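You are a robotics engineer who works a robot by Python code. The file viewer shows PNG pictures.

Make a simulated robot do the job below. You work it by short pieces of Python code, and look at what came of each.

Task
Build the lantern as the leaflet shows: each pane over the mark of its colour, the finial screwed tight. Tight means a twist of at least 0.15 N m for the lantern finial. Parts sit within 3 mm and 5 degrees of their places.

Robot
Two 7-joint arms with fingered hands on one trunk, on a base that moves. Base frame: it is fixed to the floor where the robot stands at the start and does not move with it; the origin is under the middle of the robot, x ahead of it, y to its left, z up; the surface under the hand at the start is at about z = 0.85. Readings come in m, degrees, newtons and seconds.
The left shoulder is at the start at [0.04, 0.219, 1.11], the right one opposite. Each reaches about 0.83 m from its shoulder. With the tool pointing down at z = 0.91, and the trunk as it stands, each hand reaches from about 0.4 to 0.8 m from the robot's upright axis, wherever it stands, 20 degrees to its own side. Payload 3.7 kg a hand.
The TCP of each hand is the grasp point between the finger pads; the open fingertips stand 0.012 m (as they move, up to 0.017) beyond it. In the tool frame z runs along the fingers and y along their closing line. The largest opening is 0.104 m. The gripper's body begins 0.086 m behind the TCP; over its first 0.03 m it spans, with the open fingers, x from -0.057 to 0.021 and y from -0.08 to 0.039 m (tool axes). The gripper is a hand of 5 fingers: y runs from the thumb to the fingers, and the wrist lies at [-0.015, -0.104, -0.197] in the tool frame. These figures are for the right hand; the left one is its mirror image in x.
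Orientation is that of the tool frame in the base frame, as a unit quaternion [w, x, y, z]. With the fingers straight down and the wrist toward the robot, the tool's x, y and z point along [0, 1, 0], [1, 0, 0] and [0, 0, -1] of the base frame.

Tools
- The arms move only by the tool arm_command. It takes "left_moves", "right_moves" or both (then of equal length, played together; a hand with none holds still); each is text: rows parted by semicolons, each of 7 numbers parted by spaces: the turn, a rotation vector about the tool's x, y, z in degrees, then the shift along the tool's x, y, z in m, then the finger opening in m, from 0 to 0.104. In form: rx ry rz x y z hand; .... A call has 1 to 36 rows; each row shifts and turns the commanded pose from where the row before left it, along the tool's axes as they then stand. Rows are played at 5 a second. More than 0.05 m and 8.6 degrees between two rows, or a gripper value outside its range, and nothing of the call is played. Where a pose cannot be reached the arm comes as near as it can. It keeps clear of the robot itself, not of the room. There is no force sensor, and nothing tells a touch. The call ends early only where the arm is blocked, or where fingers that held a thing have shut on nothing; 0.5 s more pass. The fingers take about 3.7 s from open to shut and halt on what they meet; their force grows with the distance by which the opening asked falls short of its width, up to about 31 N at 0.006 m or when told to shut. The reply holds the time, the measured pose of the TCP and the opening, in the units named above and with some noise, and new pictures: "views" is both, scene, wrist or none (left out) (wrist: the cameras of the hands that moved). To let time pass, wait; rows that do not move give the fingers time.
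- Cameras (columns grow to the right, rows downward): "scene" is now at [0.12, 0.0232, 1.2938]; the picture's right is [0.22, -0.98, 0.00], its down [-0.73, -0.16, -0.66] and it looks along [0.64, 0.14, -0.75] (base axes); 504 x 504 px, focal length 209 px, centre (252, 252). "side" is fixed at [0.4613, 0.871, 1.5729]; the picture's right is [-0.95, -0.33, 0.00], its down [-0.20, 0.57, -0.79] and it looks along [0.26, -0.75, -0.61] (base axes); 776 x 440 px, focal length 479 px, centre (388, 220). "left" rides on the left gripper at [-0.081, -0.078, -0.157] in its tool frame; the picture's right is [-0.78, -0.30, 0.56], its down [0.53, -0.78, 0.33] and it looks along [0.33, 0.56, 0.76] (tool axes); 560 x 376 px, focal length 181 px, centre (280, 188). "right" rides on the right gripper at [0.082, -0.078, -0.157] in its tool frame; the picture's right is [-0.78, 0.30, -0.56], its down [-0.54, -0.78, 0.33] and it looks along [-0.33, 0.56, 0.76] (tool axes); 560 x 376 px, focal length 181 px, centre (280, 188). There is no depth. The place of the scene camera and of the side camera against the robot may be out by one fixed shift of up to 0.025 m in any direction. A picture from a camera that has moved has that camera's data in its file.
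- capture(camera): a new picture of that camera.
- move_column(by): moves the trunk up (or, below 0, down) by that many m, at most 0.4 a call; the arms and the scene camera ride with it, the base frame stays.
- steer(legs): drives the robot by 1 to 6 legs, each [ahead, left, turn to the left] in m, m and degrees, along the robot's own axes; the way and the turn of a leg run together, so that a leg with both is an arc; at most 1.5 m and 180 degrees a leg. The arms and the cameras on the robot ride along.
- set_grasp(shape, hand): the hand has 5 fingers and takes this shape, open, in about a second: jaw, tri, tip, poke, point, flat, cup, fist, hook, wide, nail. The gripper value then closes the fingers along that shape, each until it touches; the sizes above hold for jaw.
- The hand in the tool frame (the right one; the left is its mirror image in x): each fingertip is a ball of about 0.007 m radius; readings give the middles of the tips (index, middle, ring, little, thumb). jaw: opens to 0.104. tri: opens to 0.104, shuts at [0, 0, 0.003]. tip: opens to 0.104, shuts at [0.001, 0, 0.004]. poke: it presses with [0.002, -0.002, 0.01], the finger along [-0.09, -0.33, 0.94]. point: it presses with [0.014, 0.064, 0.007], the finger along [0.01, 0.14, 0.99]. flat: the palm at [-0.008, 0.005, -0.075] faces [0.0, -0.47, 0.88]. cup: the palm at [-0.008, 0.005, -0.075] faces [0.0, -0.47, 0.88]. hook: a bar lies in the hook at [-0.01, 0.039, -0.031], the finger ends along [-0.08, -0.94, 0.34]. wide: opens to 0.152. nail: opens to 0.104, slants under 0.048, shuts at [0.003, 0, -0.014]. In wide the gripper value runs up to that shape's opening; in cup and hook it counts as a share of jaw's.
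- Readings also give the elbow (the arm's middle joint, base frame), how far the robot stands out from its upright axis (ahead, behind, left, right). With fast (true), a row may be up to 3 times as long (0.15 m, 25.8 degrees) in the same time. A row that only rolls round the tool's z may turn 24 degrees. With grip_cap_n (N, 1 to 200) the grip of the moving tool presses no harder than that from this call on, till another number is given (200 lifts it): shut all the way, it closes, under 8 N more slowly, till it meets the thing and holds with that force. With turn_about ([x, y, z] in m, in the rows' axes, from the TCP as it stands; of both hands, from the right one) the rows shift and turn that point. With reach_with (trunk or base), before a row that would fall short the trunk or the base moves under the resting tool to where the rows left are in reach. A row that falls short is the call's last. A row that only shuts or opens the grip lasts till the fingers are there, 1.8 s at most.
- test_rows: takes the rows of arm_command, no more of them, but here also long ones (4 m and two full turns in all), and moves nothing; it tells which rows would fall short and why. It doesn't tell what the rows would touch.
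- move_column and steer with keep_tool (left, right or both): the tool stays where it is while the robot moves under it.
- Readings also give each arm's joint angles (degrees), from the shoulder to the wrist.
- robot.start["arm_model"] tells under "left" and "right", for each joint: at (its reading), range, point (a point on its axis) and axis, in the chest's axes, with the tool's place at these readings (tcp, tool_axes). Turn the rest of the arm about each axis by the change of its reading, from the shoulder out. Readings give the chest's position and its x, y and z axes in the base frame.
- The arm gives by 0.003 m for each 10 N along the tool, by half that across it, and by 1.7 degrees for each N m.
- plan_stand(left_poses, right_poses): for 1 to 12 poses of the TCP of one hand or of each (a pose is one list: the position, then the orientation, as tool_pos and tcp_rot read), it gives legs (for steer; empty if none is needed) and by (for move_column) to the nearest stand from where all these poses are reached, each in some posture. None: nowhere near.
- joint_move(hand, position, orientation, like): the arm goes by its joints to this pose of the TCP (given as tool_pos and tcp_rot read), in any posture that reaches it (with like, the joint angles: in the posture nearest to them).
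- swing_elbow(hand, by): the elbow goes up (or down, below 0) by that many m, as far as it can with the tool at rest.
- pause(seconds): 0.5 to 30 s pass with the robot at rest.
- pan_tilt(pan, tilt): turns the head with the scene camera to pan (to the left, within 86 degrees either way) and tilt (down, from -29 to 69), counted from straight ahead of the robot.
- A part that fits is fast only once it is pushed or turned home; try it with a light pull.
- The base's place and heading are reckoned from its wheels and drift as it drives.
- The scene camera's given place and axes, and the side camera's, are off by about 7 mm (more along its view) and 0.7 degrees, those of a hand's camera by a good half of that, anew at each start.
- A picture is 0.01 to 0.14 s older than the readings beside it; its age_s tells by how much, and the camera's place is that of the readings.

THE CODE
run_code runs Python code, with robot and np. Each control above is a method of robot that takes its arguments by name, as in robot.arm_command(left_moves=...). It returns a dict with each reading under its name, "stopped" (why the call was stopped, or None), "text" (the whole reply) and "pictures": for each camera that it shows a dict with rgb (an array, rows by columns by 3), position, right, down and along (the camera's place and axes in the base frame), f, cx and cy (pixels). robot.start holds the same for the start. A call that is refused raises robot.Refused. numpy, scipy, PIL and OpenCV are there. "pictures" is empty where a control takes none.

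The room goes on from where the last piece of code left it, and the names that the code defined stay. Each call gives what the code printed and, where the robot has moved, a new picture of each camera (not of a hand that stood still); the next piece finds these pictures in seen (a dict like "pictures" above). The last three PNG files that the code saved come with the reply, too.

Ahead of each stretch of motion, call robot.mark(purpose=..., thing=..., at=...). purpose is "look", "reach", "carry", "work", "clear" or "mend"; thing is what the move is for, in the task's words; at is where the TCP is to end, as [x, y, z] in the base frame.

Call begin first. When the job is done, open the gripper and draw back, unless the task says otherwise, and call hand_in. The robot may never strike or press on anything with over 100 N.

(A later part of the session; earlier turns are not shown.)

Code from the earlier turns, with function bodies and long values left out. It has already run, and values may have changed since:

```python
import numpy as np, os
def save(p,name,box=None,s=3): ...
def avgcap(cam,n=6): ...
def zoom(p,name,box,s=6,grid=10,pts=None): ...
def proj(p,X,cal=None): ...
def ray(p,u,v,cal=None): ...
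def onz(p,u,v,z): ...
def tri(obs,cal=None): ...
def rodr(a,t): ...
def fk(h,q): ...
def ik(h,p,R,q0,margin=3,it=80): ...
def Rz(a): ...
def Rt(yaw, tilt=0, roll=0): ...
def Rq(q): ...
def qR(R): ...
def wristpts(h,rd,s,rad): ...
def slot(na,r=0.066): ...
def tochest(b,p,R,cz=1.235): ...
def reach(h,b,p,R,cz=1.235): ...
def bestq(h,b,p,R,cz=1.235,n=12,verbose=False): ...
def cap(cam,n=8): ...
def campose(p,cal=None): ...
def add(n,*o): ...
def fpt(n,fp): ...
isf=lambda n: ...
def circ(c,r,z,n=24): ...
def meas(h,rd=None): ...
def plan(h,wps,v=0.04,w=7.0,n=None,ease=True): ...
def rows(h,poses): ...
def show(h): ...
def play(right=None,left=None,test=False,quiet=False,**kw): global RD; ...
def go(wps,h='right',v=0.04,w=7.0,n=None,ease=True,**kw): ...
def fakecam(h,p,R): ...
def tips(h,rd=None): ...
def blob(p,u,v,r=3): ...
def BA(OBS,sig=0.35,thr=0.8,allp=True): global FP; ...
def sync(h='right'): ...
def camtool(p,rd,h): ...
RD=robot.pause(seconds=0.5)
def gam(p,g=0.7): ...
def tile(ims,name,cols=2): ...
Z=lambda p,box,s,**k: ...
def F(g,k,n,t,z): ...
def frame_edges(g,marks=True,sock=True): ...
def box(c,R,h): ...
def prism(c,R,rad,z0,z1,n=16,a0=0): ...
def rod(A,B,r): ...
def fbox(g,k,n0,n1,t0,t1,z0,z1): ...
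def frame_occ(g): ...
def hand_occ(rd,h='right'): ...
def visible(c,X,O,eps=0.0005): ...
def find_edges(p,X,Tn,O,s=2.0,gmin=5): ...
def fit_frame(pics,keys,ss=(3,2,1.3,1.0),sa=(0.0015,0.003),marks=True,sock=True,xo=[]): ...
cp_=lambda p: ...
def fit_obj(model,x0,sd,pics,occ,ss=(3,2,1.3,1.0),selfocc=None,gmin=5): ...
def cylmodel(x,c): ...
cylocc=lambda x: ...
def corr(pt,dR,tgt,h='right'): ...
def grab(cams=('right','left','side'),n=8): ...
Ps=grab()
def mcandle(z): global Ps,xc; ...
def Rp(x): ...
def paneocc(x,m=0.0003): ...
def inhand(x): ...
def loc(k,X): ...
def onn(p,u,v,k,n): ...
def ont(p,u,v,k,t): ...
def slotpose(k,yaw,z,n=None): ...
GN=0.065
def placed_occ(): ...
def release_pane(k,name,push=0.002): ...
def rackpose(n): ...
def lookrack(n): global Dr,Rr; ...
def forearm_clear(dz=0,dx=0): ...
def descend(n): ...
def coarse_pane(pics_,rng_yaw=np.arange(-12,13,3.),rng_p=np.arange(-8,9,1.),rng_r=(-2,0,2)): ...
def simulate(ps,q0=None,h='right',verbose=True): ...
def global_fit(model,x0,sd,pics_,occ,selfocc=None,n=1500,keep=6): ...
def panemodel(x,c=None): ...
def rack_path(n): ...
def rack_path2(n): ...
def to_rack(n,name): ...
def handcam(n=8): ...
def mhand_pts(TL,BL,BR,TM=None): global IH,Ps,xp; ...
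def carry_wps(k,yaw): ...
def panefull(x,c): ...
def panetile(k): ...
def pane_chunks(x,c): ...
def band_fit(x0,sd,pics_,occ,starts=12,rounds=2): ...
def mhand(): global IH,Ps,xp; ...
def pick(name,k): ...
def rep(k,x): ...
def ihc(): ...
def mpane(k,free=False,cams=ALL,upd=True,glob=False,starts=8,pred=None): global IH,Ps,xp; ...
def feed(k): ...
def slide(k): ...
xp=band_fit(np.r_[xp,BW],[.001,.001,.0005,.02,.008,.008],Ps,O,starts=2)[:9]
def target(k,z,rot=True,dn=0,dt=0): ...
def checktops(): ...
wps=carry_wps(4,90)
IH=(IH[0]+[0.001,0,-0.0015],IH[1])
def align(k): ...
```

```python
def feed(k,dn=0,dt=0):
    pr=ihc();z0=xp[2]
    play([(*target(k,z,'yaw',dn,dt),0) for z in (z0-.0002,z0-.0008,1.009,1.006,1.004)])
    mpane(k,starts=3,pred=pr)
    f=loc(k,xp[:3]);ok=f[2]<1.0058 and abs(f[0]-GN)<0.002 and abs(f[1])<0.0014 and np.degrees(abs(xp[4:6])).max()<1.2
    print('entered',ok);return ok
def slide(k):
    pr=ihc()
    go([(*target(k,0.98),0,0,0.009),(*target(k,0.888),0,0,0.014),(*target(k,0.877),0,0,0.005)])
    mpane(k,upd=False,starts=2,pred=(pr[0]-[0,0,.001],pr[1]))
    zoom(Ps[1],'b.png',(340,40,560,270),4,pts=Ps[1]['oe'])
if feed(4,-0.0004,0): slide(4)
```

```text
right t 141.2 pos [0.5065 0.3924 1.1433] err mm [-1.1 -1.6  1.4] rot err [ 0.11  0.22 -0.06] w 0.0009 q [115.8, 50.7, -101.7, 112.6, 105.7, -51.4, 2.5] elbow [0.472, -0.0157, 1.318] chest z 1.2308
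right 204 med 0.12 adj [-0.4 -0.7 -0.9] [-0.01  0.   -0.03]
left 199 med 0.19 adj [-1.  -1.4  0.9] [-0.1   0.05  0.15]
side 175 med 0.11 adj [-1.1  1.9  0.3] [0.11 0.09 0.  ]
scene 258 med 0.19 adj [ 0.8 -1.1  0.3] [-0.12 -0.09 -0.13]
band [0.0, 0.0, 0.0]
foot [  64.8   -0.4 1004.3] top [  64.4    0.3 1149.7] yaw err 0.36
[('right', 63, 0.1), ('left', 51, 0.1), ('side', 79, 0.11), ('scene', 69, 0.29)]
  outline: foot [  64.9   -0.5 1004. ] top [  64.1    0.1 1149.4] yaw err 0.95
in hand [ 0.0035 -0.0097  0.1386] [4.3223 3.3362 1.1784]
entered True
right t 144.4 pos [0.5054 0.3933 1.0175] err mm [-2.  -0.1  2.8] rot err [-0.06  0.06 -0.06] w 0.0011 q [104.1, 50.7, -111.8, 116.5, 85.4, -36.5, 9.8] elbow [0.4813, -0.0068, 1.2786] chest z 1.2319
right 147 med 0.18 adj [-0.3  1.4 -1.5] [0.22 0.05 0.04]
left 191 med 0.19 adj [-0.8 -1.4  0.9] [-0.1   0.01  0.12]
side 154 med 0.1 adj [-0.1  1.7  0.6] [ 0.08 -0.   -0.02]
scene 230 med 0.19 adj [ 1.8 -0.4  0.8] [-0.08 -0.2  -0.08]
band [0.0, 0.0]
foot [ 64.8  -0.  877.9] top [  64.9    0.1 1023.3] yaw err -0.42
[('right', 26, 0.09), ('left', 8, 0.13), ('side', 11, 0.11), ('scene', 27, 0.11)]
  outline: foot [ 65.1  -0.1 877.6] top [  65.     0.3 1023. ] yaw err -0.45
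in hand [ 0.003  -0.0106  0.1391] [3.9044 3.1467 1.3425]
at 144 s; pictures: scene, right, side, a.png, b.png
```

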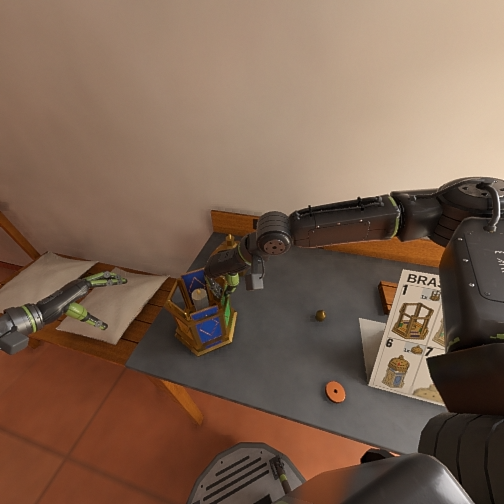

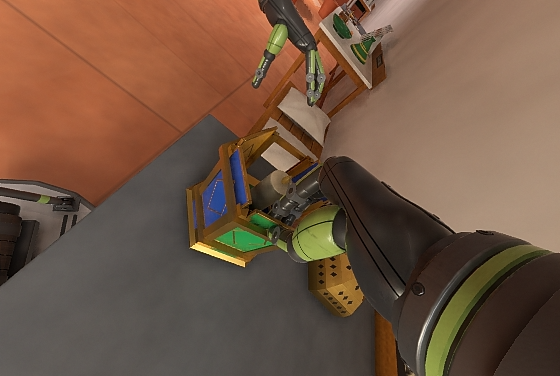

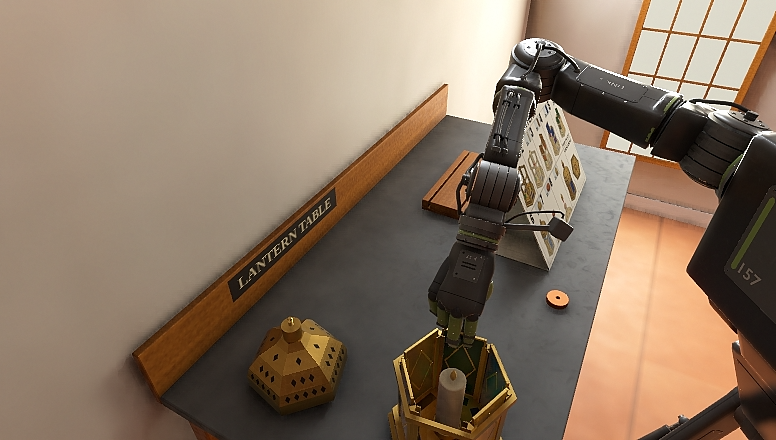

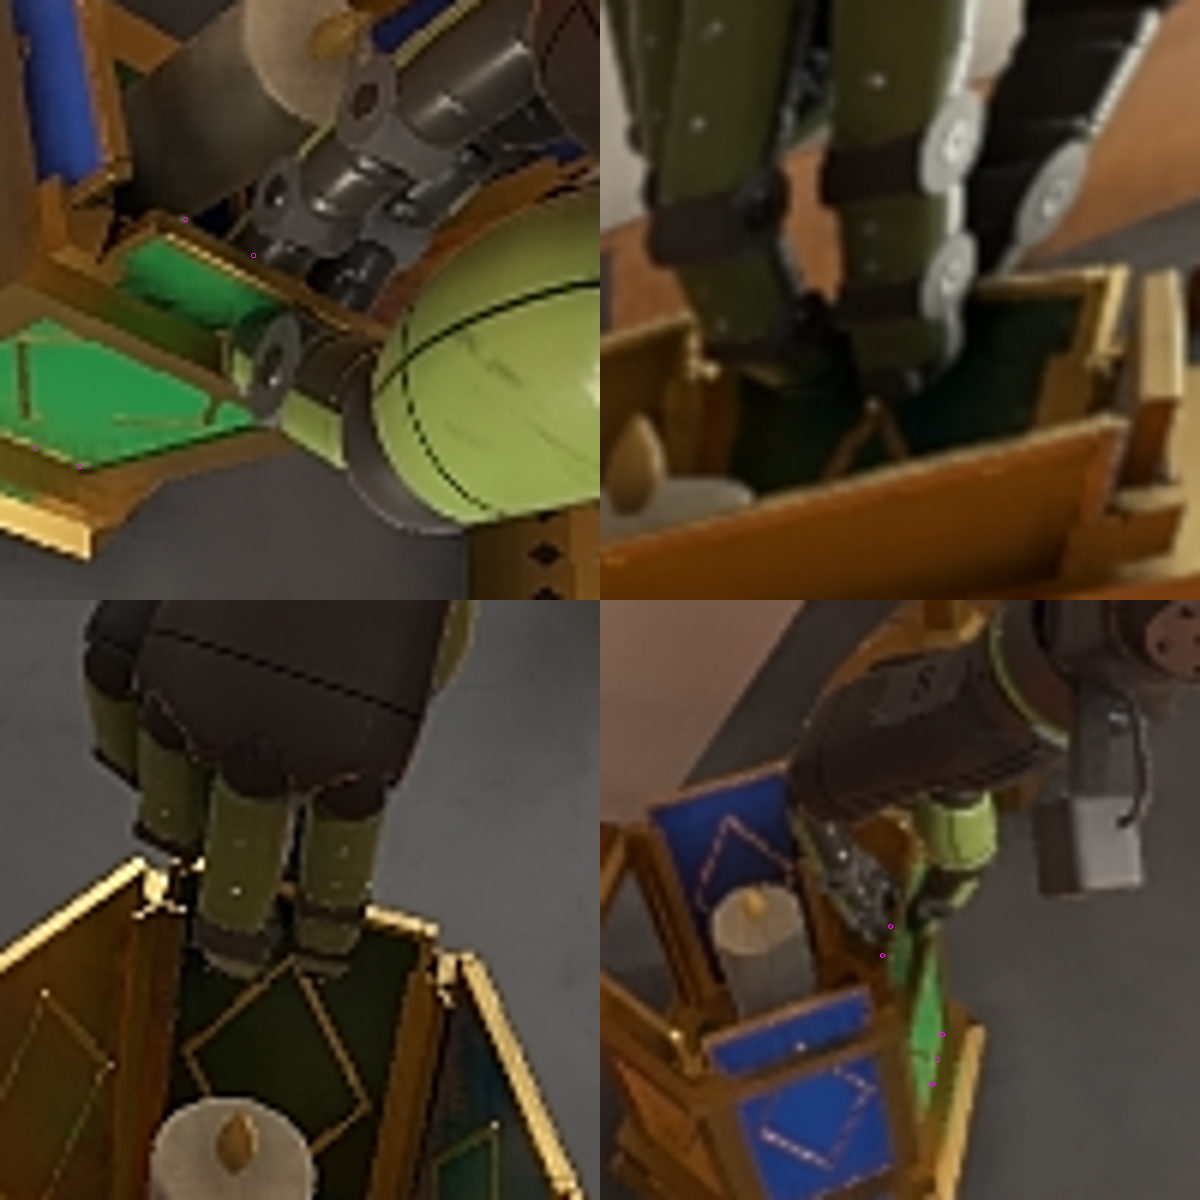

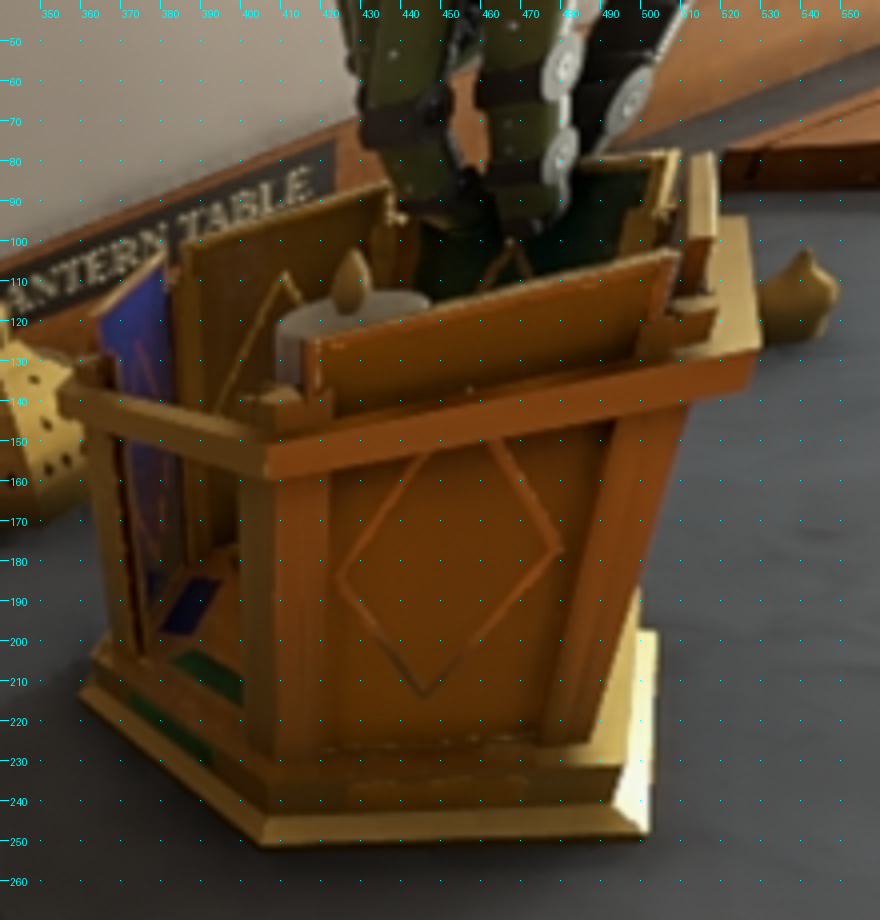

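```python
release_pane(4,'green pane',push=0)
sync()
ps=rack_path('g2');simulate(ps+[(*rackpose('g2'),0)],verbose=False)
robot.mark(purpose="reach",thing='green pane',at=[float(v) for v in rackpose('g2')[0]])
play(ps)
print(forearm_clear(),forearm_clear(-0.045,-0.005))
lookrack('g2')
```

```text
min elbow/forearm distance [0.1695 0.0837] end q [ 134.  120. -102.   68.   69.  -74.  -17.] elbow [ 0.23  -0.191  1.13 ]
right t 151.8 pos [ 0.5694 -0.3392  1.0396] err mm [-2.5 -0.4 -1.9] rot err [ 0.23  0.13 -0.06] w 0.0323 q [130.5, 116.2, -95.4, 67.5, 69.9, -79.4, -16.0] elbow [0.2426, -0.1976, 1.152] chest z 1.2306
0.11999125608889899 0.08163487026112233
(array([ 0.0819, -0.0773, -0.1575]), array([-38.6351,  38.6103, 143.5967]))
at 152 s; pictures: scene, right, side, a.png, b.png
```

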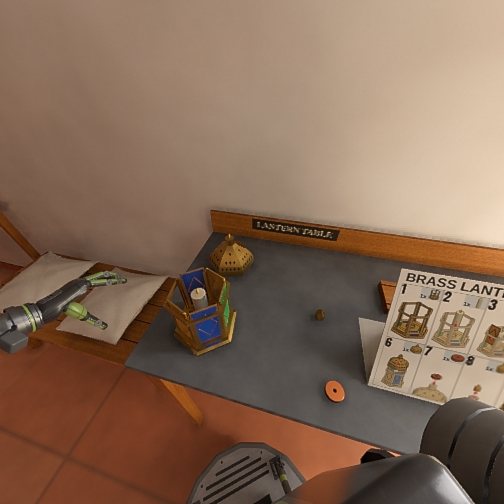

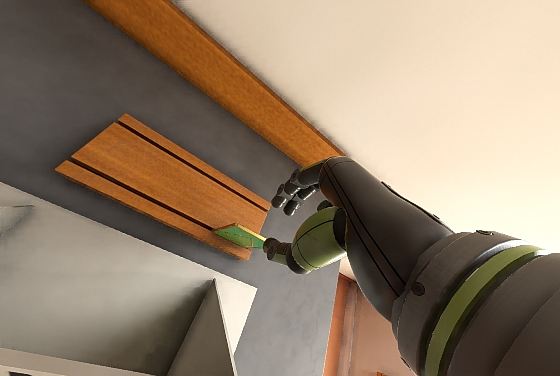

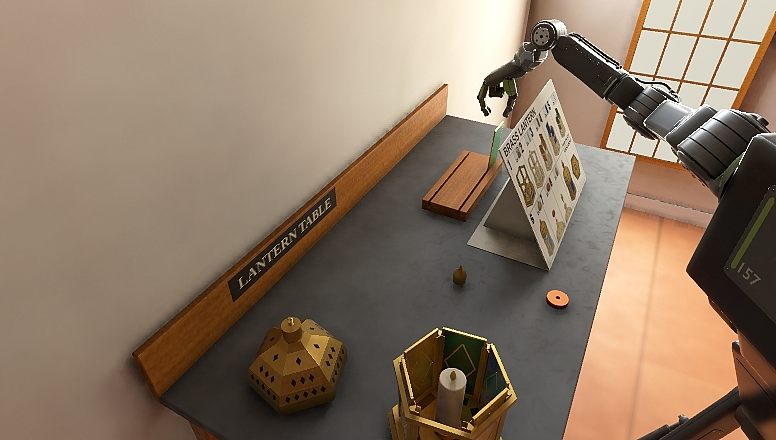

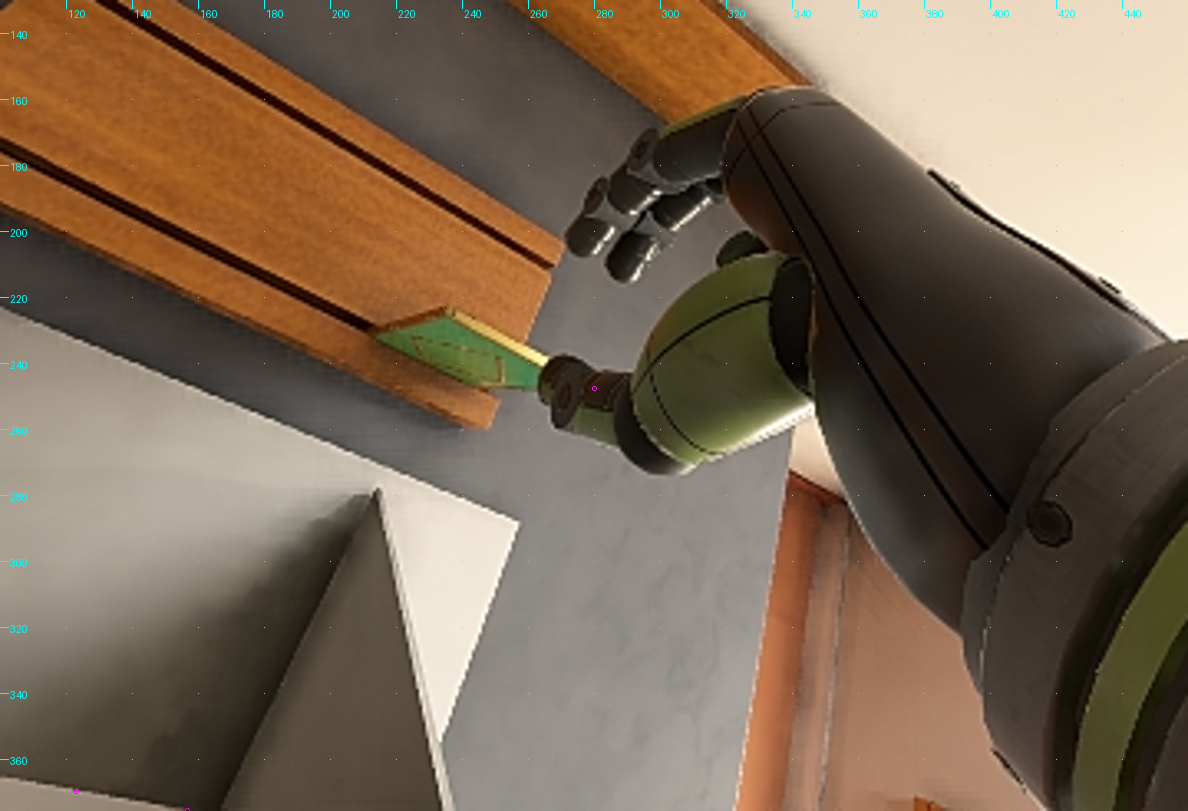

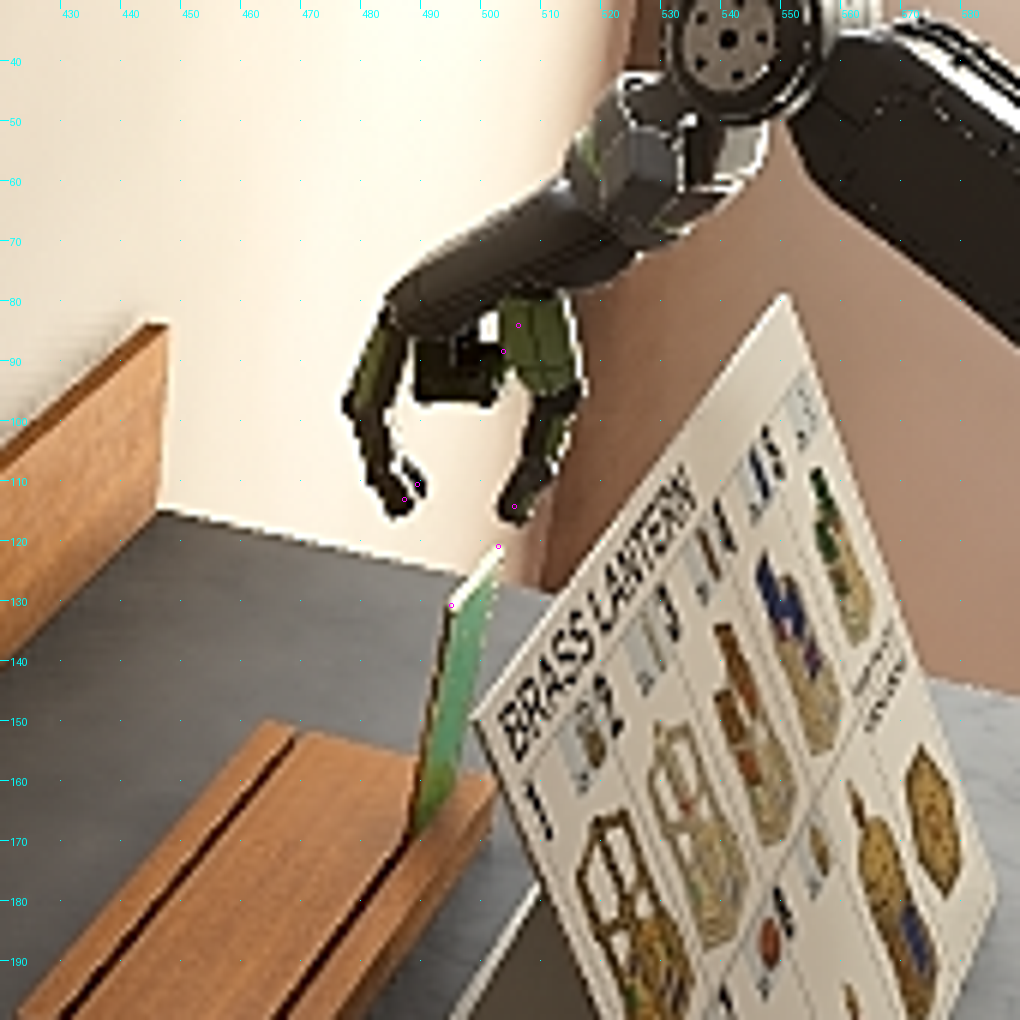

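```python
descend('g2');print(forearm_clear())
assert np.abs(meas('right')[0]-rackpose('g2')[0]).max()<0.003
pick('green pane',1)
sync();wps=carry_wps(1,90)
simulate(plan('right',wps),verbose=False)
go(wps+[(*slotpose(1,90,0.876),0)],test=True)
```

```text
right t 153.2 pos [ 0.567  -0.3379  0.9961] err mm [ 1.1  0.9 -0.4] rot err [0.23 0.13 0.03] w 0.0308 q [133.4, 119.6, -102.2, 68.2, 70.0, -74.3, -16.7] elbow [0.2293, -0.1925, 1.1319] chest z 1.2311
0.08300824977541307
right t 155.3 pos [ 0.5672 -0.3377  0.9959] err mm [ 1.3  1.1 -0.6] rot err [ 0.21 -0.03 -0.06] w 0.0 q [133.4, 119.6, -102.2, 68.3, 70.0, -74.2, -16.6] elbow [0.2296, -0.1929, 1.1281] chest z 1.2311
[[0.01, 0.0024, 0.0034], [-0.0086, 0.003, 0.0046], [-0.0256, -0.0073, -0.0597], [-0.0357, -0.0079, -0.066], [-0.0002, -0.0114, 0.0027]]
right t 157.6 pos [ 0.5723 -0.3393  1.171 ] err mm [ 1.2  0.4 -0.5] rot err [ 0.3   0.04 -0.06] w 0.0 q [126.1, 102.5, -71.5, 59.1, 61.0, -97.6, -18.2] elbow [0.2893, -0.1949, 1.2072] chest z 1.2306
[[0.0105, 0.0023, 0.0038], [-0.0093, 0.0033, 0.0033], [-0.0253, -0.0051, -0.0658], [-0.0374, -0.004, -0.0693], [-0.0002, -0.0114, 0.0027]]
scores [np.float64(-55.4), np.float64(-55.4), np.float64(-55.4), np.float64(-55.4)]
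band [0.0, 0.0, 0.0, 0.0, 0.0, 0.0, 0.0, 0.0, 0.0, 0.0, 55.7, 68.6, 68.6, 68.6, 68.6, 71.4]
foot [ 0.5598 -0.3365  1.0326] in hand [-0.0002 -0.0029  0.139 ] [2.7929 0.0132 0.2133]
min elbow/forearm distance [0.1926 0.1926] end q [107.  24. -90.  87. 102. -61.   5.] elbow [0.496 0.129 1.318]
30 every row is in reach
right fingertips at the last pose, as now bent (base frame): [[0.5, 0.526, 1.014], [0.519, 0.527, 1.014], [0.534, 0.517, 1.083], [0.546, 0.516, 1.088], [0.509, 0.513, 1.015]]
at 158 s; pictures: scene, right, side, a.png
```

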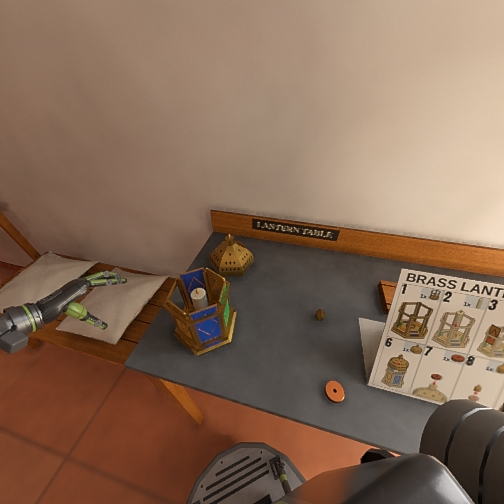

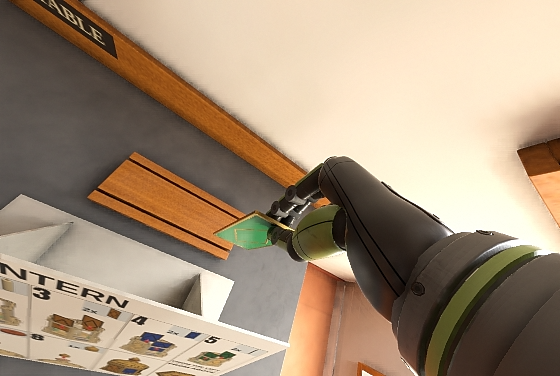

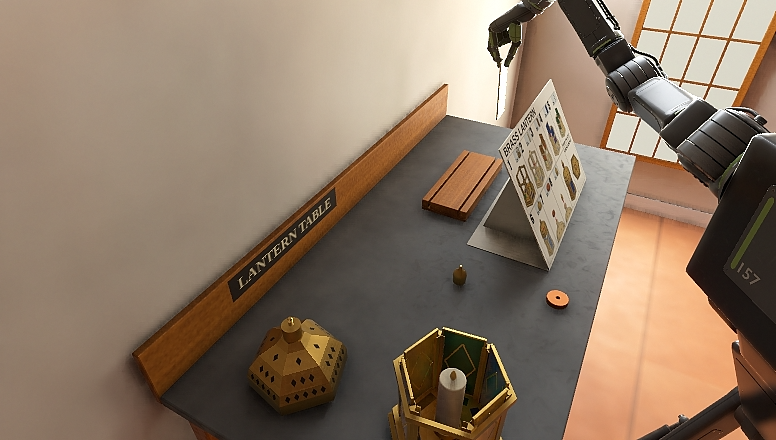

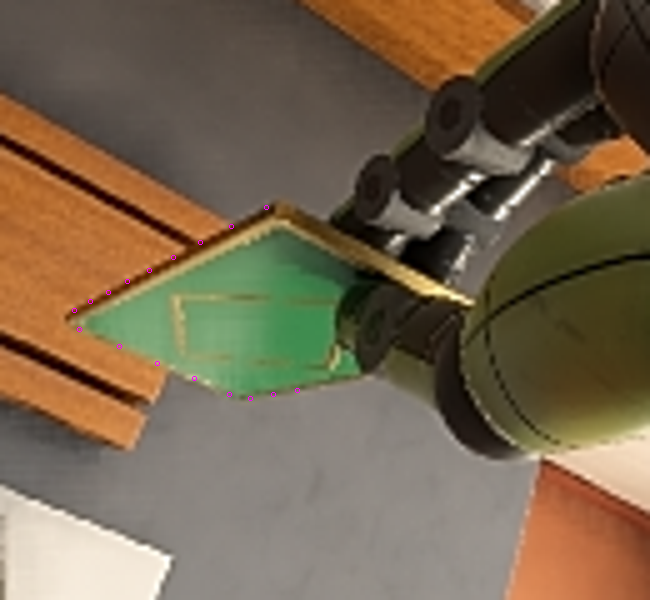

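```python
go(wps)
print(RD['right_fingertips'])
mpane(1,glob=True)
```

```text
right t 163.9 pos [0.5071 0.5225 1.1703] err mm [ 1.2 -0.9  3.3] rot err [ 0.21 -0.02 -0.11] w 0.0 q [107.6, 25.6, -89.0, 88.7, 101.9, -61.6, 5.7] elbow [0.4943, 0.1241, 1.3196] chest z 1.2299
[[0.0089, 0.003, 0.0046], [-0.0093, 0.0033, 0.0033], [-0.0244, -0.004, -0.0652], [-0.0374, -0.004, -0.0693], [0.001, -0.0097, 0.0029]]
right 241 med 0.11 adj [-0.8  0.6 -0.5] [0.2  0.   0.12]
left 198 med 0.19 adj [-2.   0.   1.1] [-0.19  0.05  0.12]
side 139 med 0.1 adj [-0.3  1.8  0.4] [ 0.09  0.02 -0.01]
scene 246 med 0.2 adj [ 1.9 -0.6 -0.7] [-0.04 -0.16 -0.1 ]
scores [np.float64(-195.2), np.float64(-195.2), np.float64(-193.1)]
band [0.0, 0.0, 0.0, 0.0, 0.0, 0.0, 43.6, 43.6]
foot [  59.    -2.  1033.1] top [  63.7    0.1 1178.4] yaw err -2.13
[('right', 69, 0.11), ('left', 57, 0.15), ('side', 74, 0.2), ('scene', 80, 0.1)]
  outline: foot [  58.9   -1.6 1033. ] top [  64.     0.6 1178.3] yaw err -1.44
in hand [-0.0027 -0.0084  0.1372] [ 0.7844  2.0578 -0.6623]
at 164 s; pictures: scene, right, side, a.png
```

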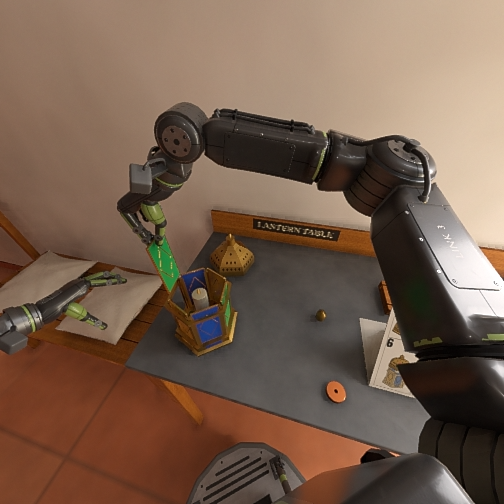

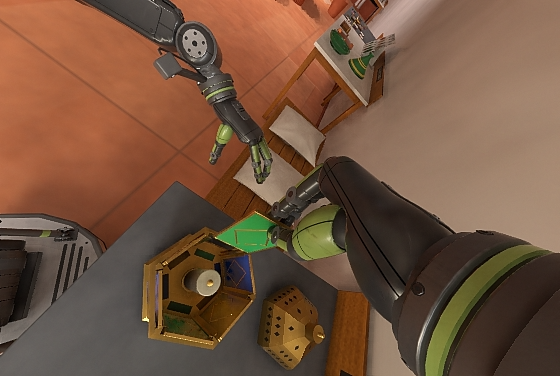

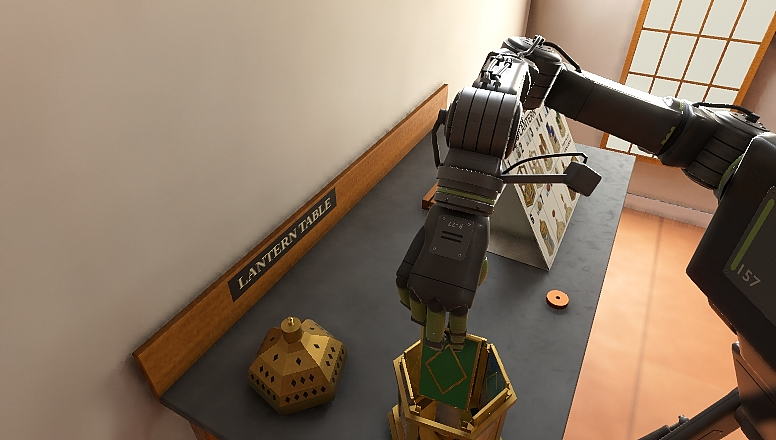

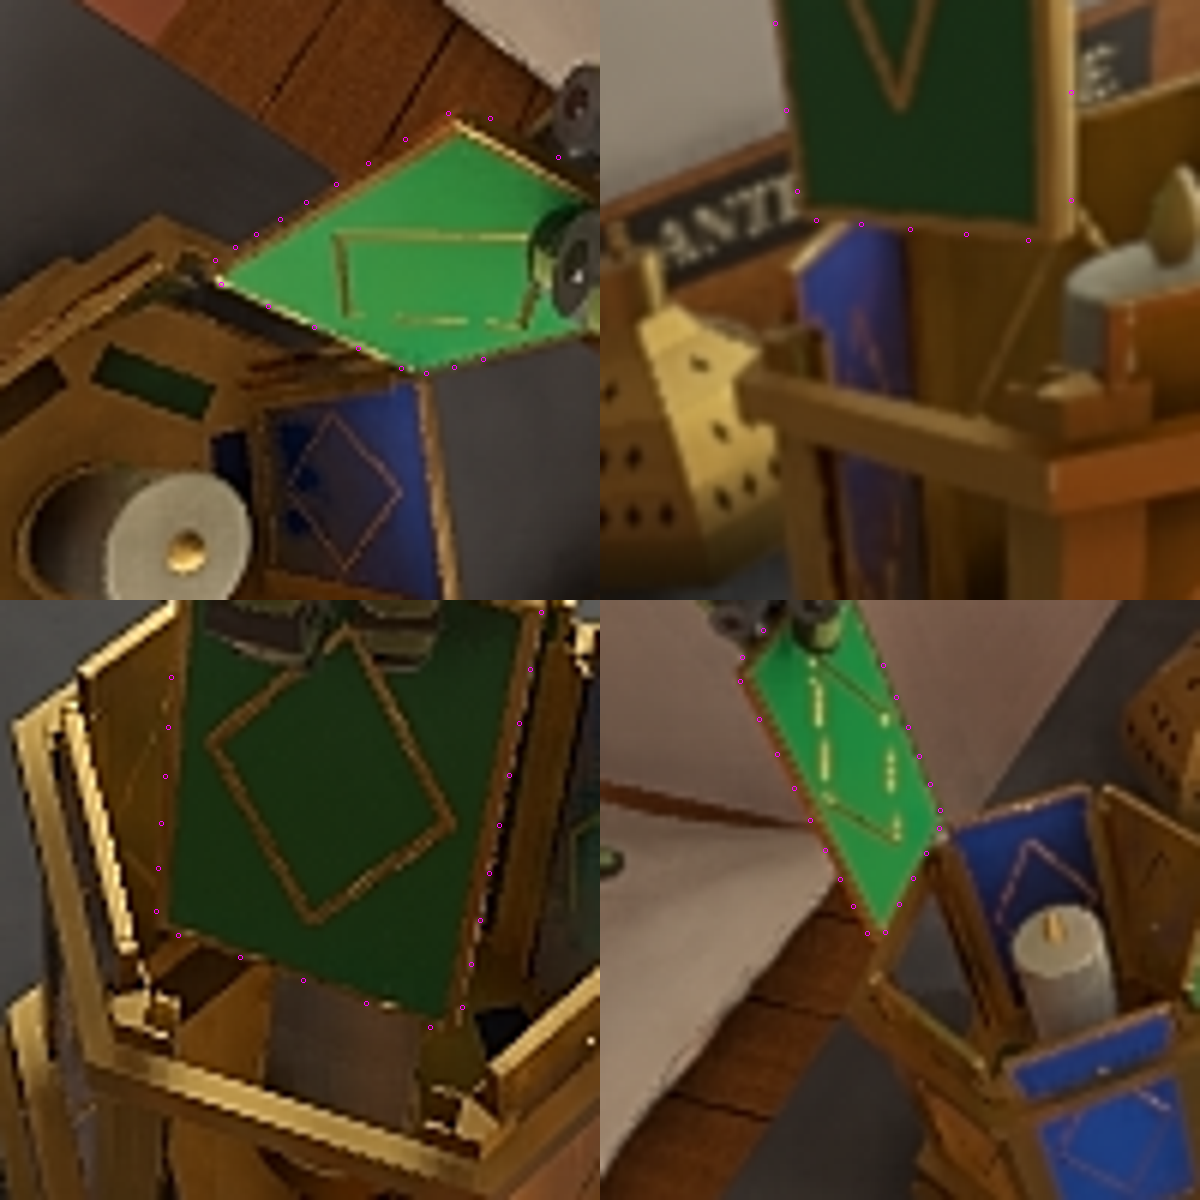

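```python
align(1)
```

```text
right t 165.4 pos [0.5086 0.524  1.15  ] err mm [ 1.6 -0.   0.1] rot err [0.1  0.14 0.07] w 0.0 q [104.4, 27.1, -89.3, 89.9, 102.1, -58.1, 2.6] elbow [0.5023, 0.1196, 1.3078] chest z 1.2306
right 230 med 0.12 adj [-0.6  1.6 -1.6] [0.14 0.11 0.11]
left 191 med 0.19 adj [-1.9 -0.1  1. ] [-0.19  0.01  0.11]
side 136 med 0.1 adj [-0.4  1.6  0.6] [ 0.07  0.02 -0.02]
scene 232 med 0.21 adj [ 2.  -0.8 -0.1] [-0.07 -0.21 -0.17]
band [0.0, 0.0, 0.0]
foot [  62.5    0.2 1011.5] top [  64.4   -0.6 1156.9] yaw err 0.28
[('right', 69, 0.19), ('left', 68, 0.2), ('side', 73, 0.2), ('scene', 76, 0.31)]
  outline: foot [  62.5    0.2 1011.4] top [  64.4   -0.1 1156.7] yaw err 0.62
in hand [-0.0012 -0.0107  0.1382] [ 0.8638  2.6745 -0.4872]
at 165 s; pictures: scene, right, side, a.png
```

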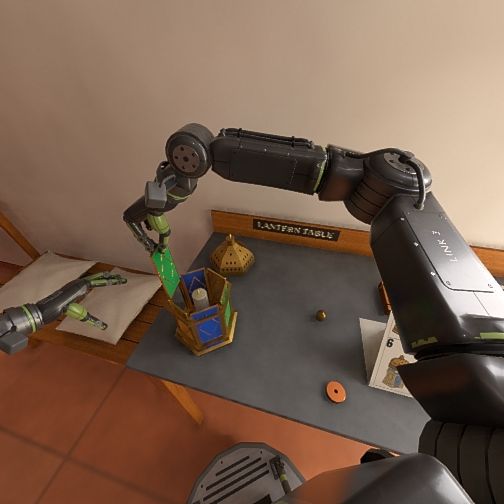

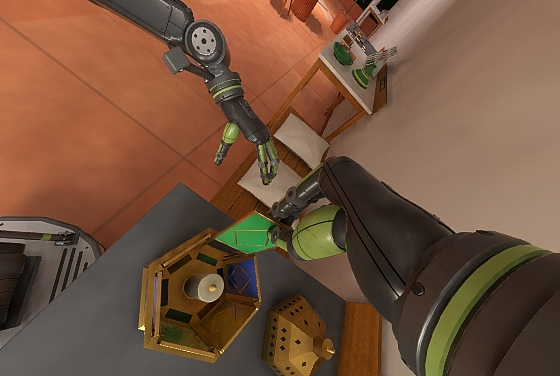

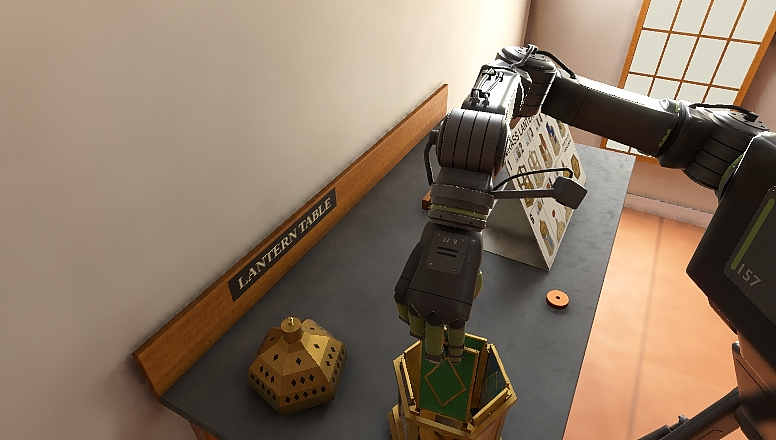

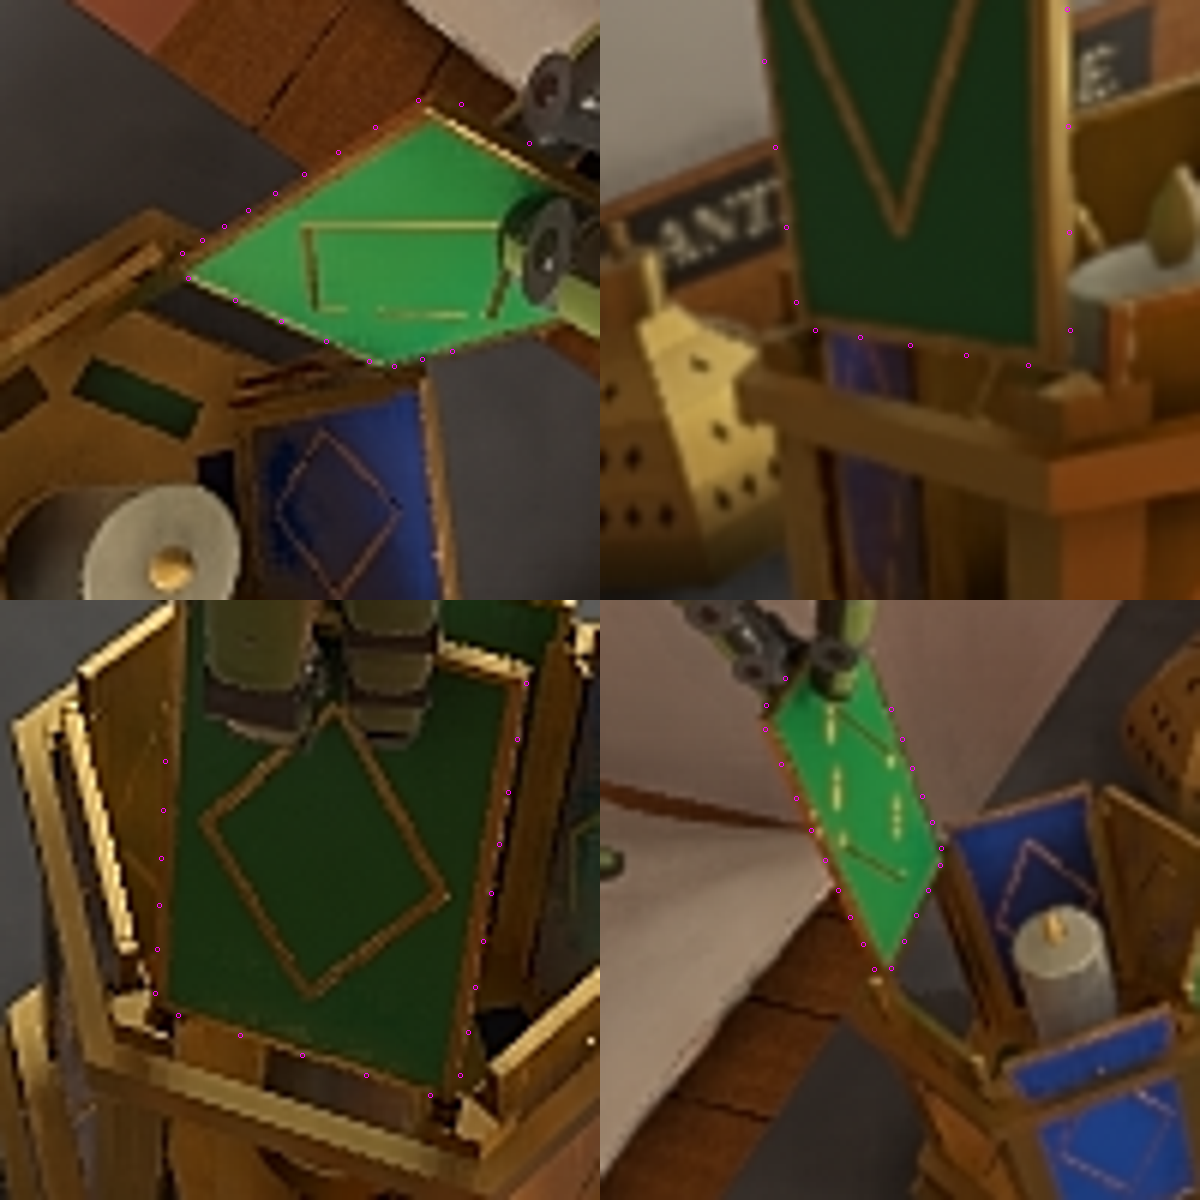

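```python
if feed(1,0.0007,-0.0001): slide(1)
```

```text
right t 166.9 pos [0.5082 0.5286 1.1414] err mm [ 0.8  1.4 -1. ] rot err [ 0.21  0.03 -0.34] w 0.0 q [103.7, 26.5, -89.7, 89.6, 100.9, -57.3, 3.4] elbow [0.5042, 0.1214, 1.3014] chest z 1.2306
right 231 med 0.12 adj [-0.9  0.8 -1. ] [0.14 0.03 0.09]
left 188 med 0.2 adj [-2.   0.2  1. ] [-0.15  0.04  0.06]
side 128 med 0.11 adj [-0.4  1.8  0.7] [ 0.08  0.02 -0.04]
scene 226 med 0.21 adj [ 1.8 -1.  -0.2] [-0.08 -0.19 -0.17]
band [0.0, 0.0, 0.0]
foot [  65.5   -0.1 1003.6] top [  69.3   -1.3 1149. ] yaw err -0.2
[('right', 63, 0.21), ('left', 58, 0.19), ('side', 69, 0.2), ('scene', 73, 0.3)]
  outline: foot [  65.4    0.  1003.5] top [  69.3   -0.9 1148.9] yaw err 0.35
in hand [-0.0019 -0.0126  0.1374] [ 1.0682  3.5751 -0.237 ]
entered False
at 167 s; pictures: scene, right, side, a.png
```

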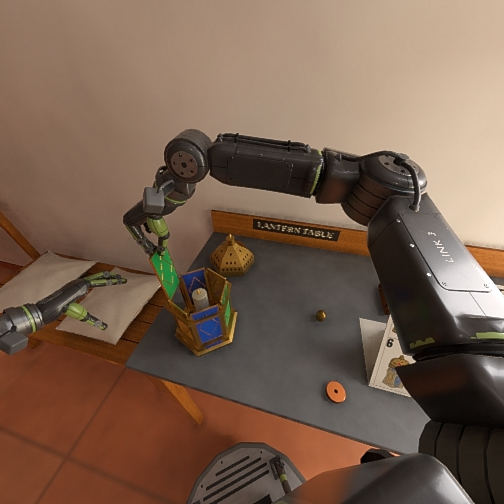

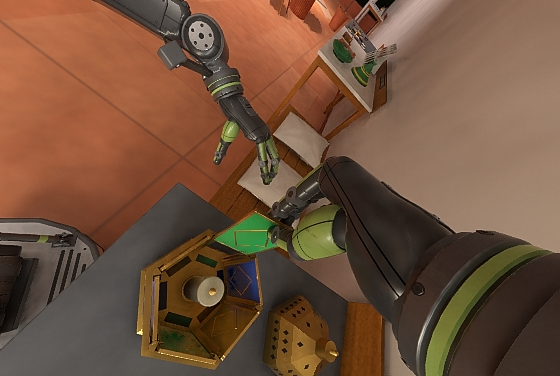

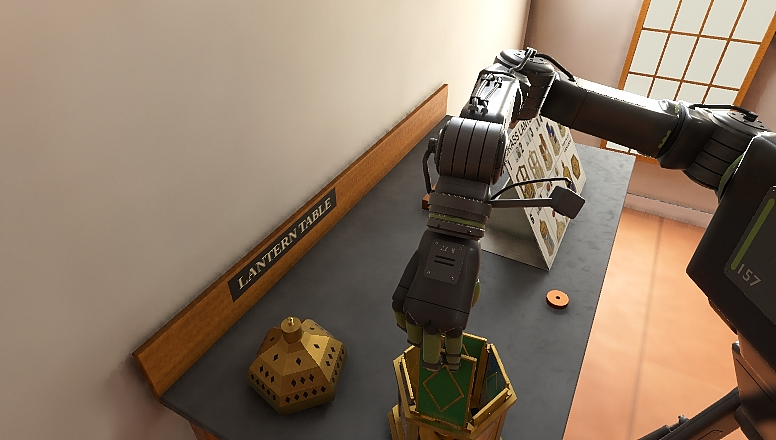

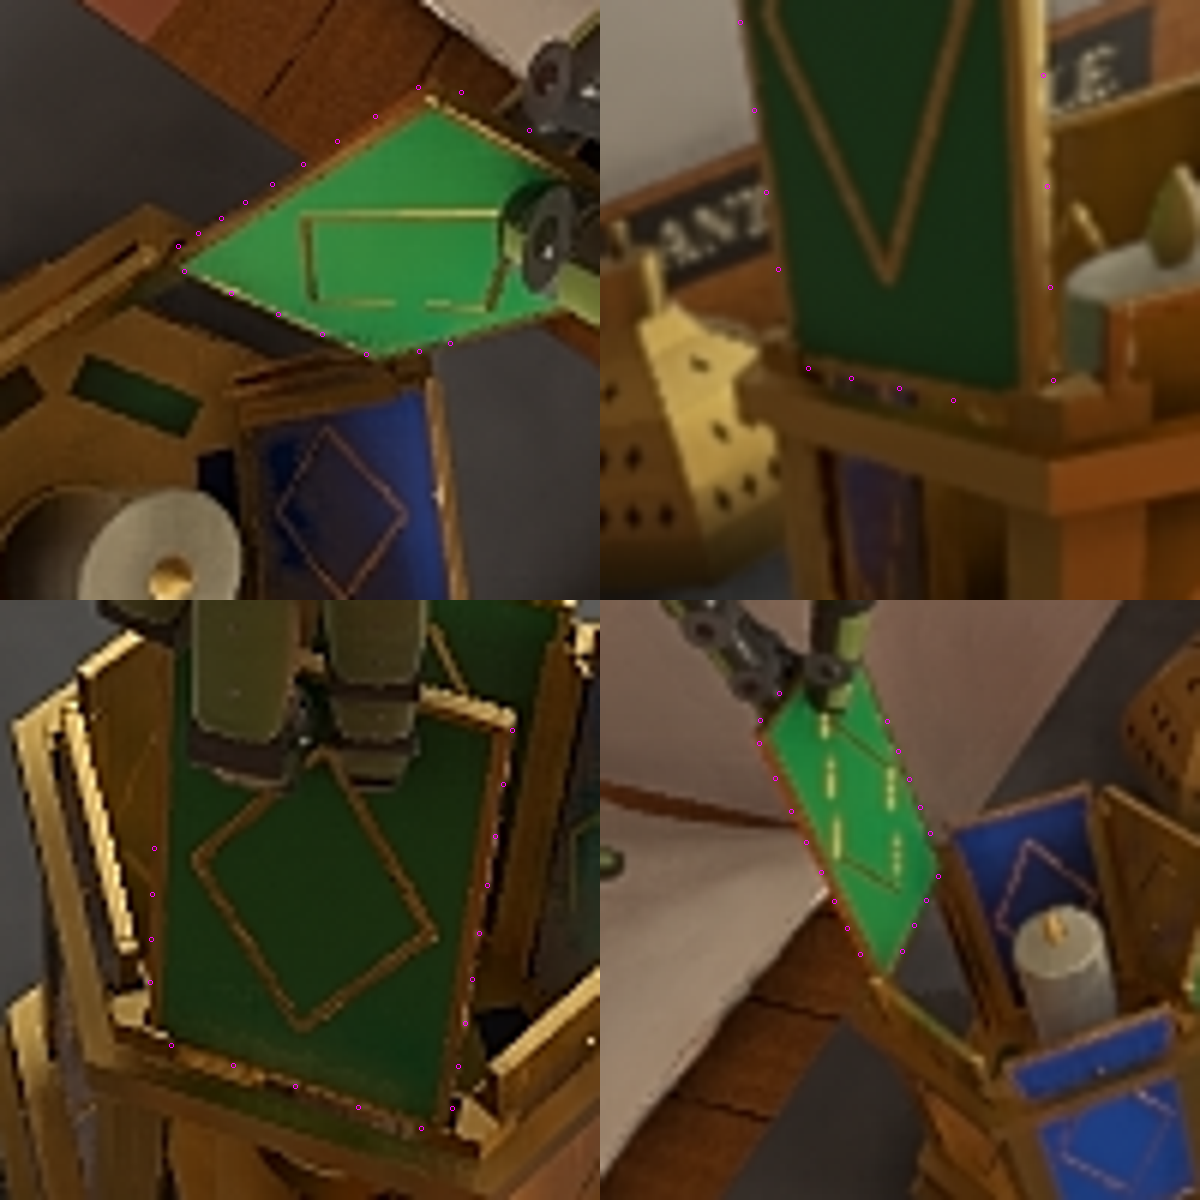

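```python
slide(1)
```

```text
right t 170.3 pos [0.5078 0.5243 1.0155] err mm [ 1.7  1.2 -0.4] rot err [ 0.08 -0.08  0.01] w 0.0 q [93.7, 28.6, -98.4, 94.9, 88.7, -42.8, 6.2] elbow [0.5053, 0.1127, 1.2433] chest z 1.2264
right 153 med 0.13 adj [ 1.3  0.7 -1.5] [ 0.05 -0.1   0.01]
left 151 med 0.2 adj [-1.8  0.1  1.1] [-0.14  0.03  0.07]
side 71 med 0.1 adj [-0.1  1.2  0.5] [ 0.05 -0.01 -0.04]
scene 206 med 0.2 adj [ 0.5  0.  -0.3] [-0.02 -0.03 -0.05]
band [0.0, 0.0]
foot [ 64.5  -0.  878.6] top [  62.7   -0.4 1024. ] yaw err -0.32
[('right', 9, 0.09), ('left', 9, 0.28), ('side', 7, 0.07), ('scene', 9, 0.31)]
  outline: foot [ 64.4  -0.8 877. ] top [  63.2   -0.4 1022.4] yaw err -0.09
in hand [-0.0006 -0.0125  0.1364] [ 0.4084  2.7454 -0.0123]
at 170 s; pictures: scene, right, side, a.png, b.png
```

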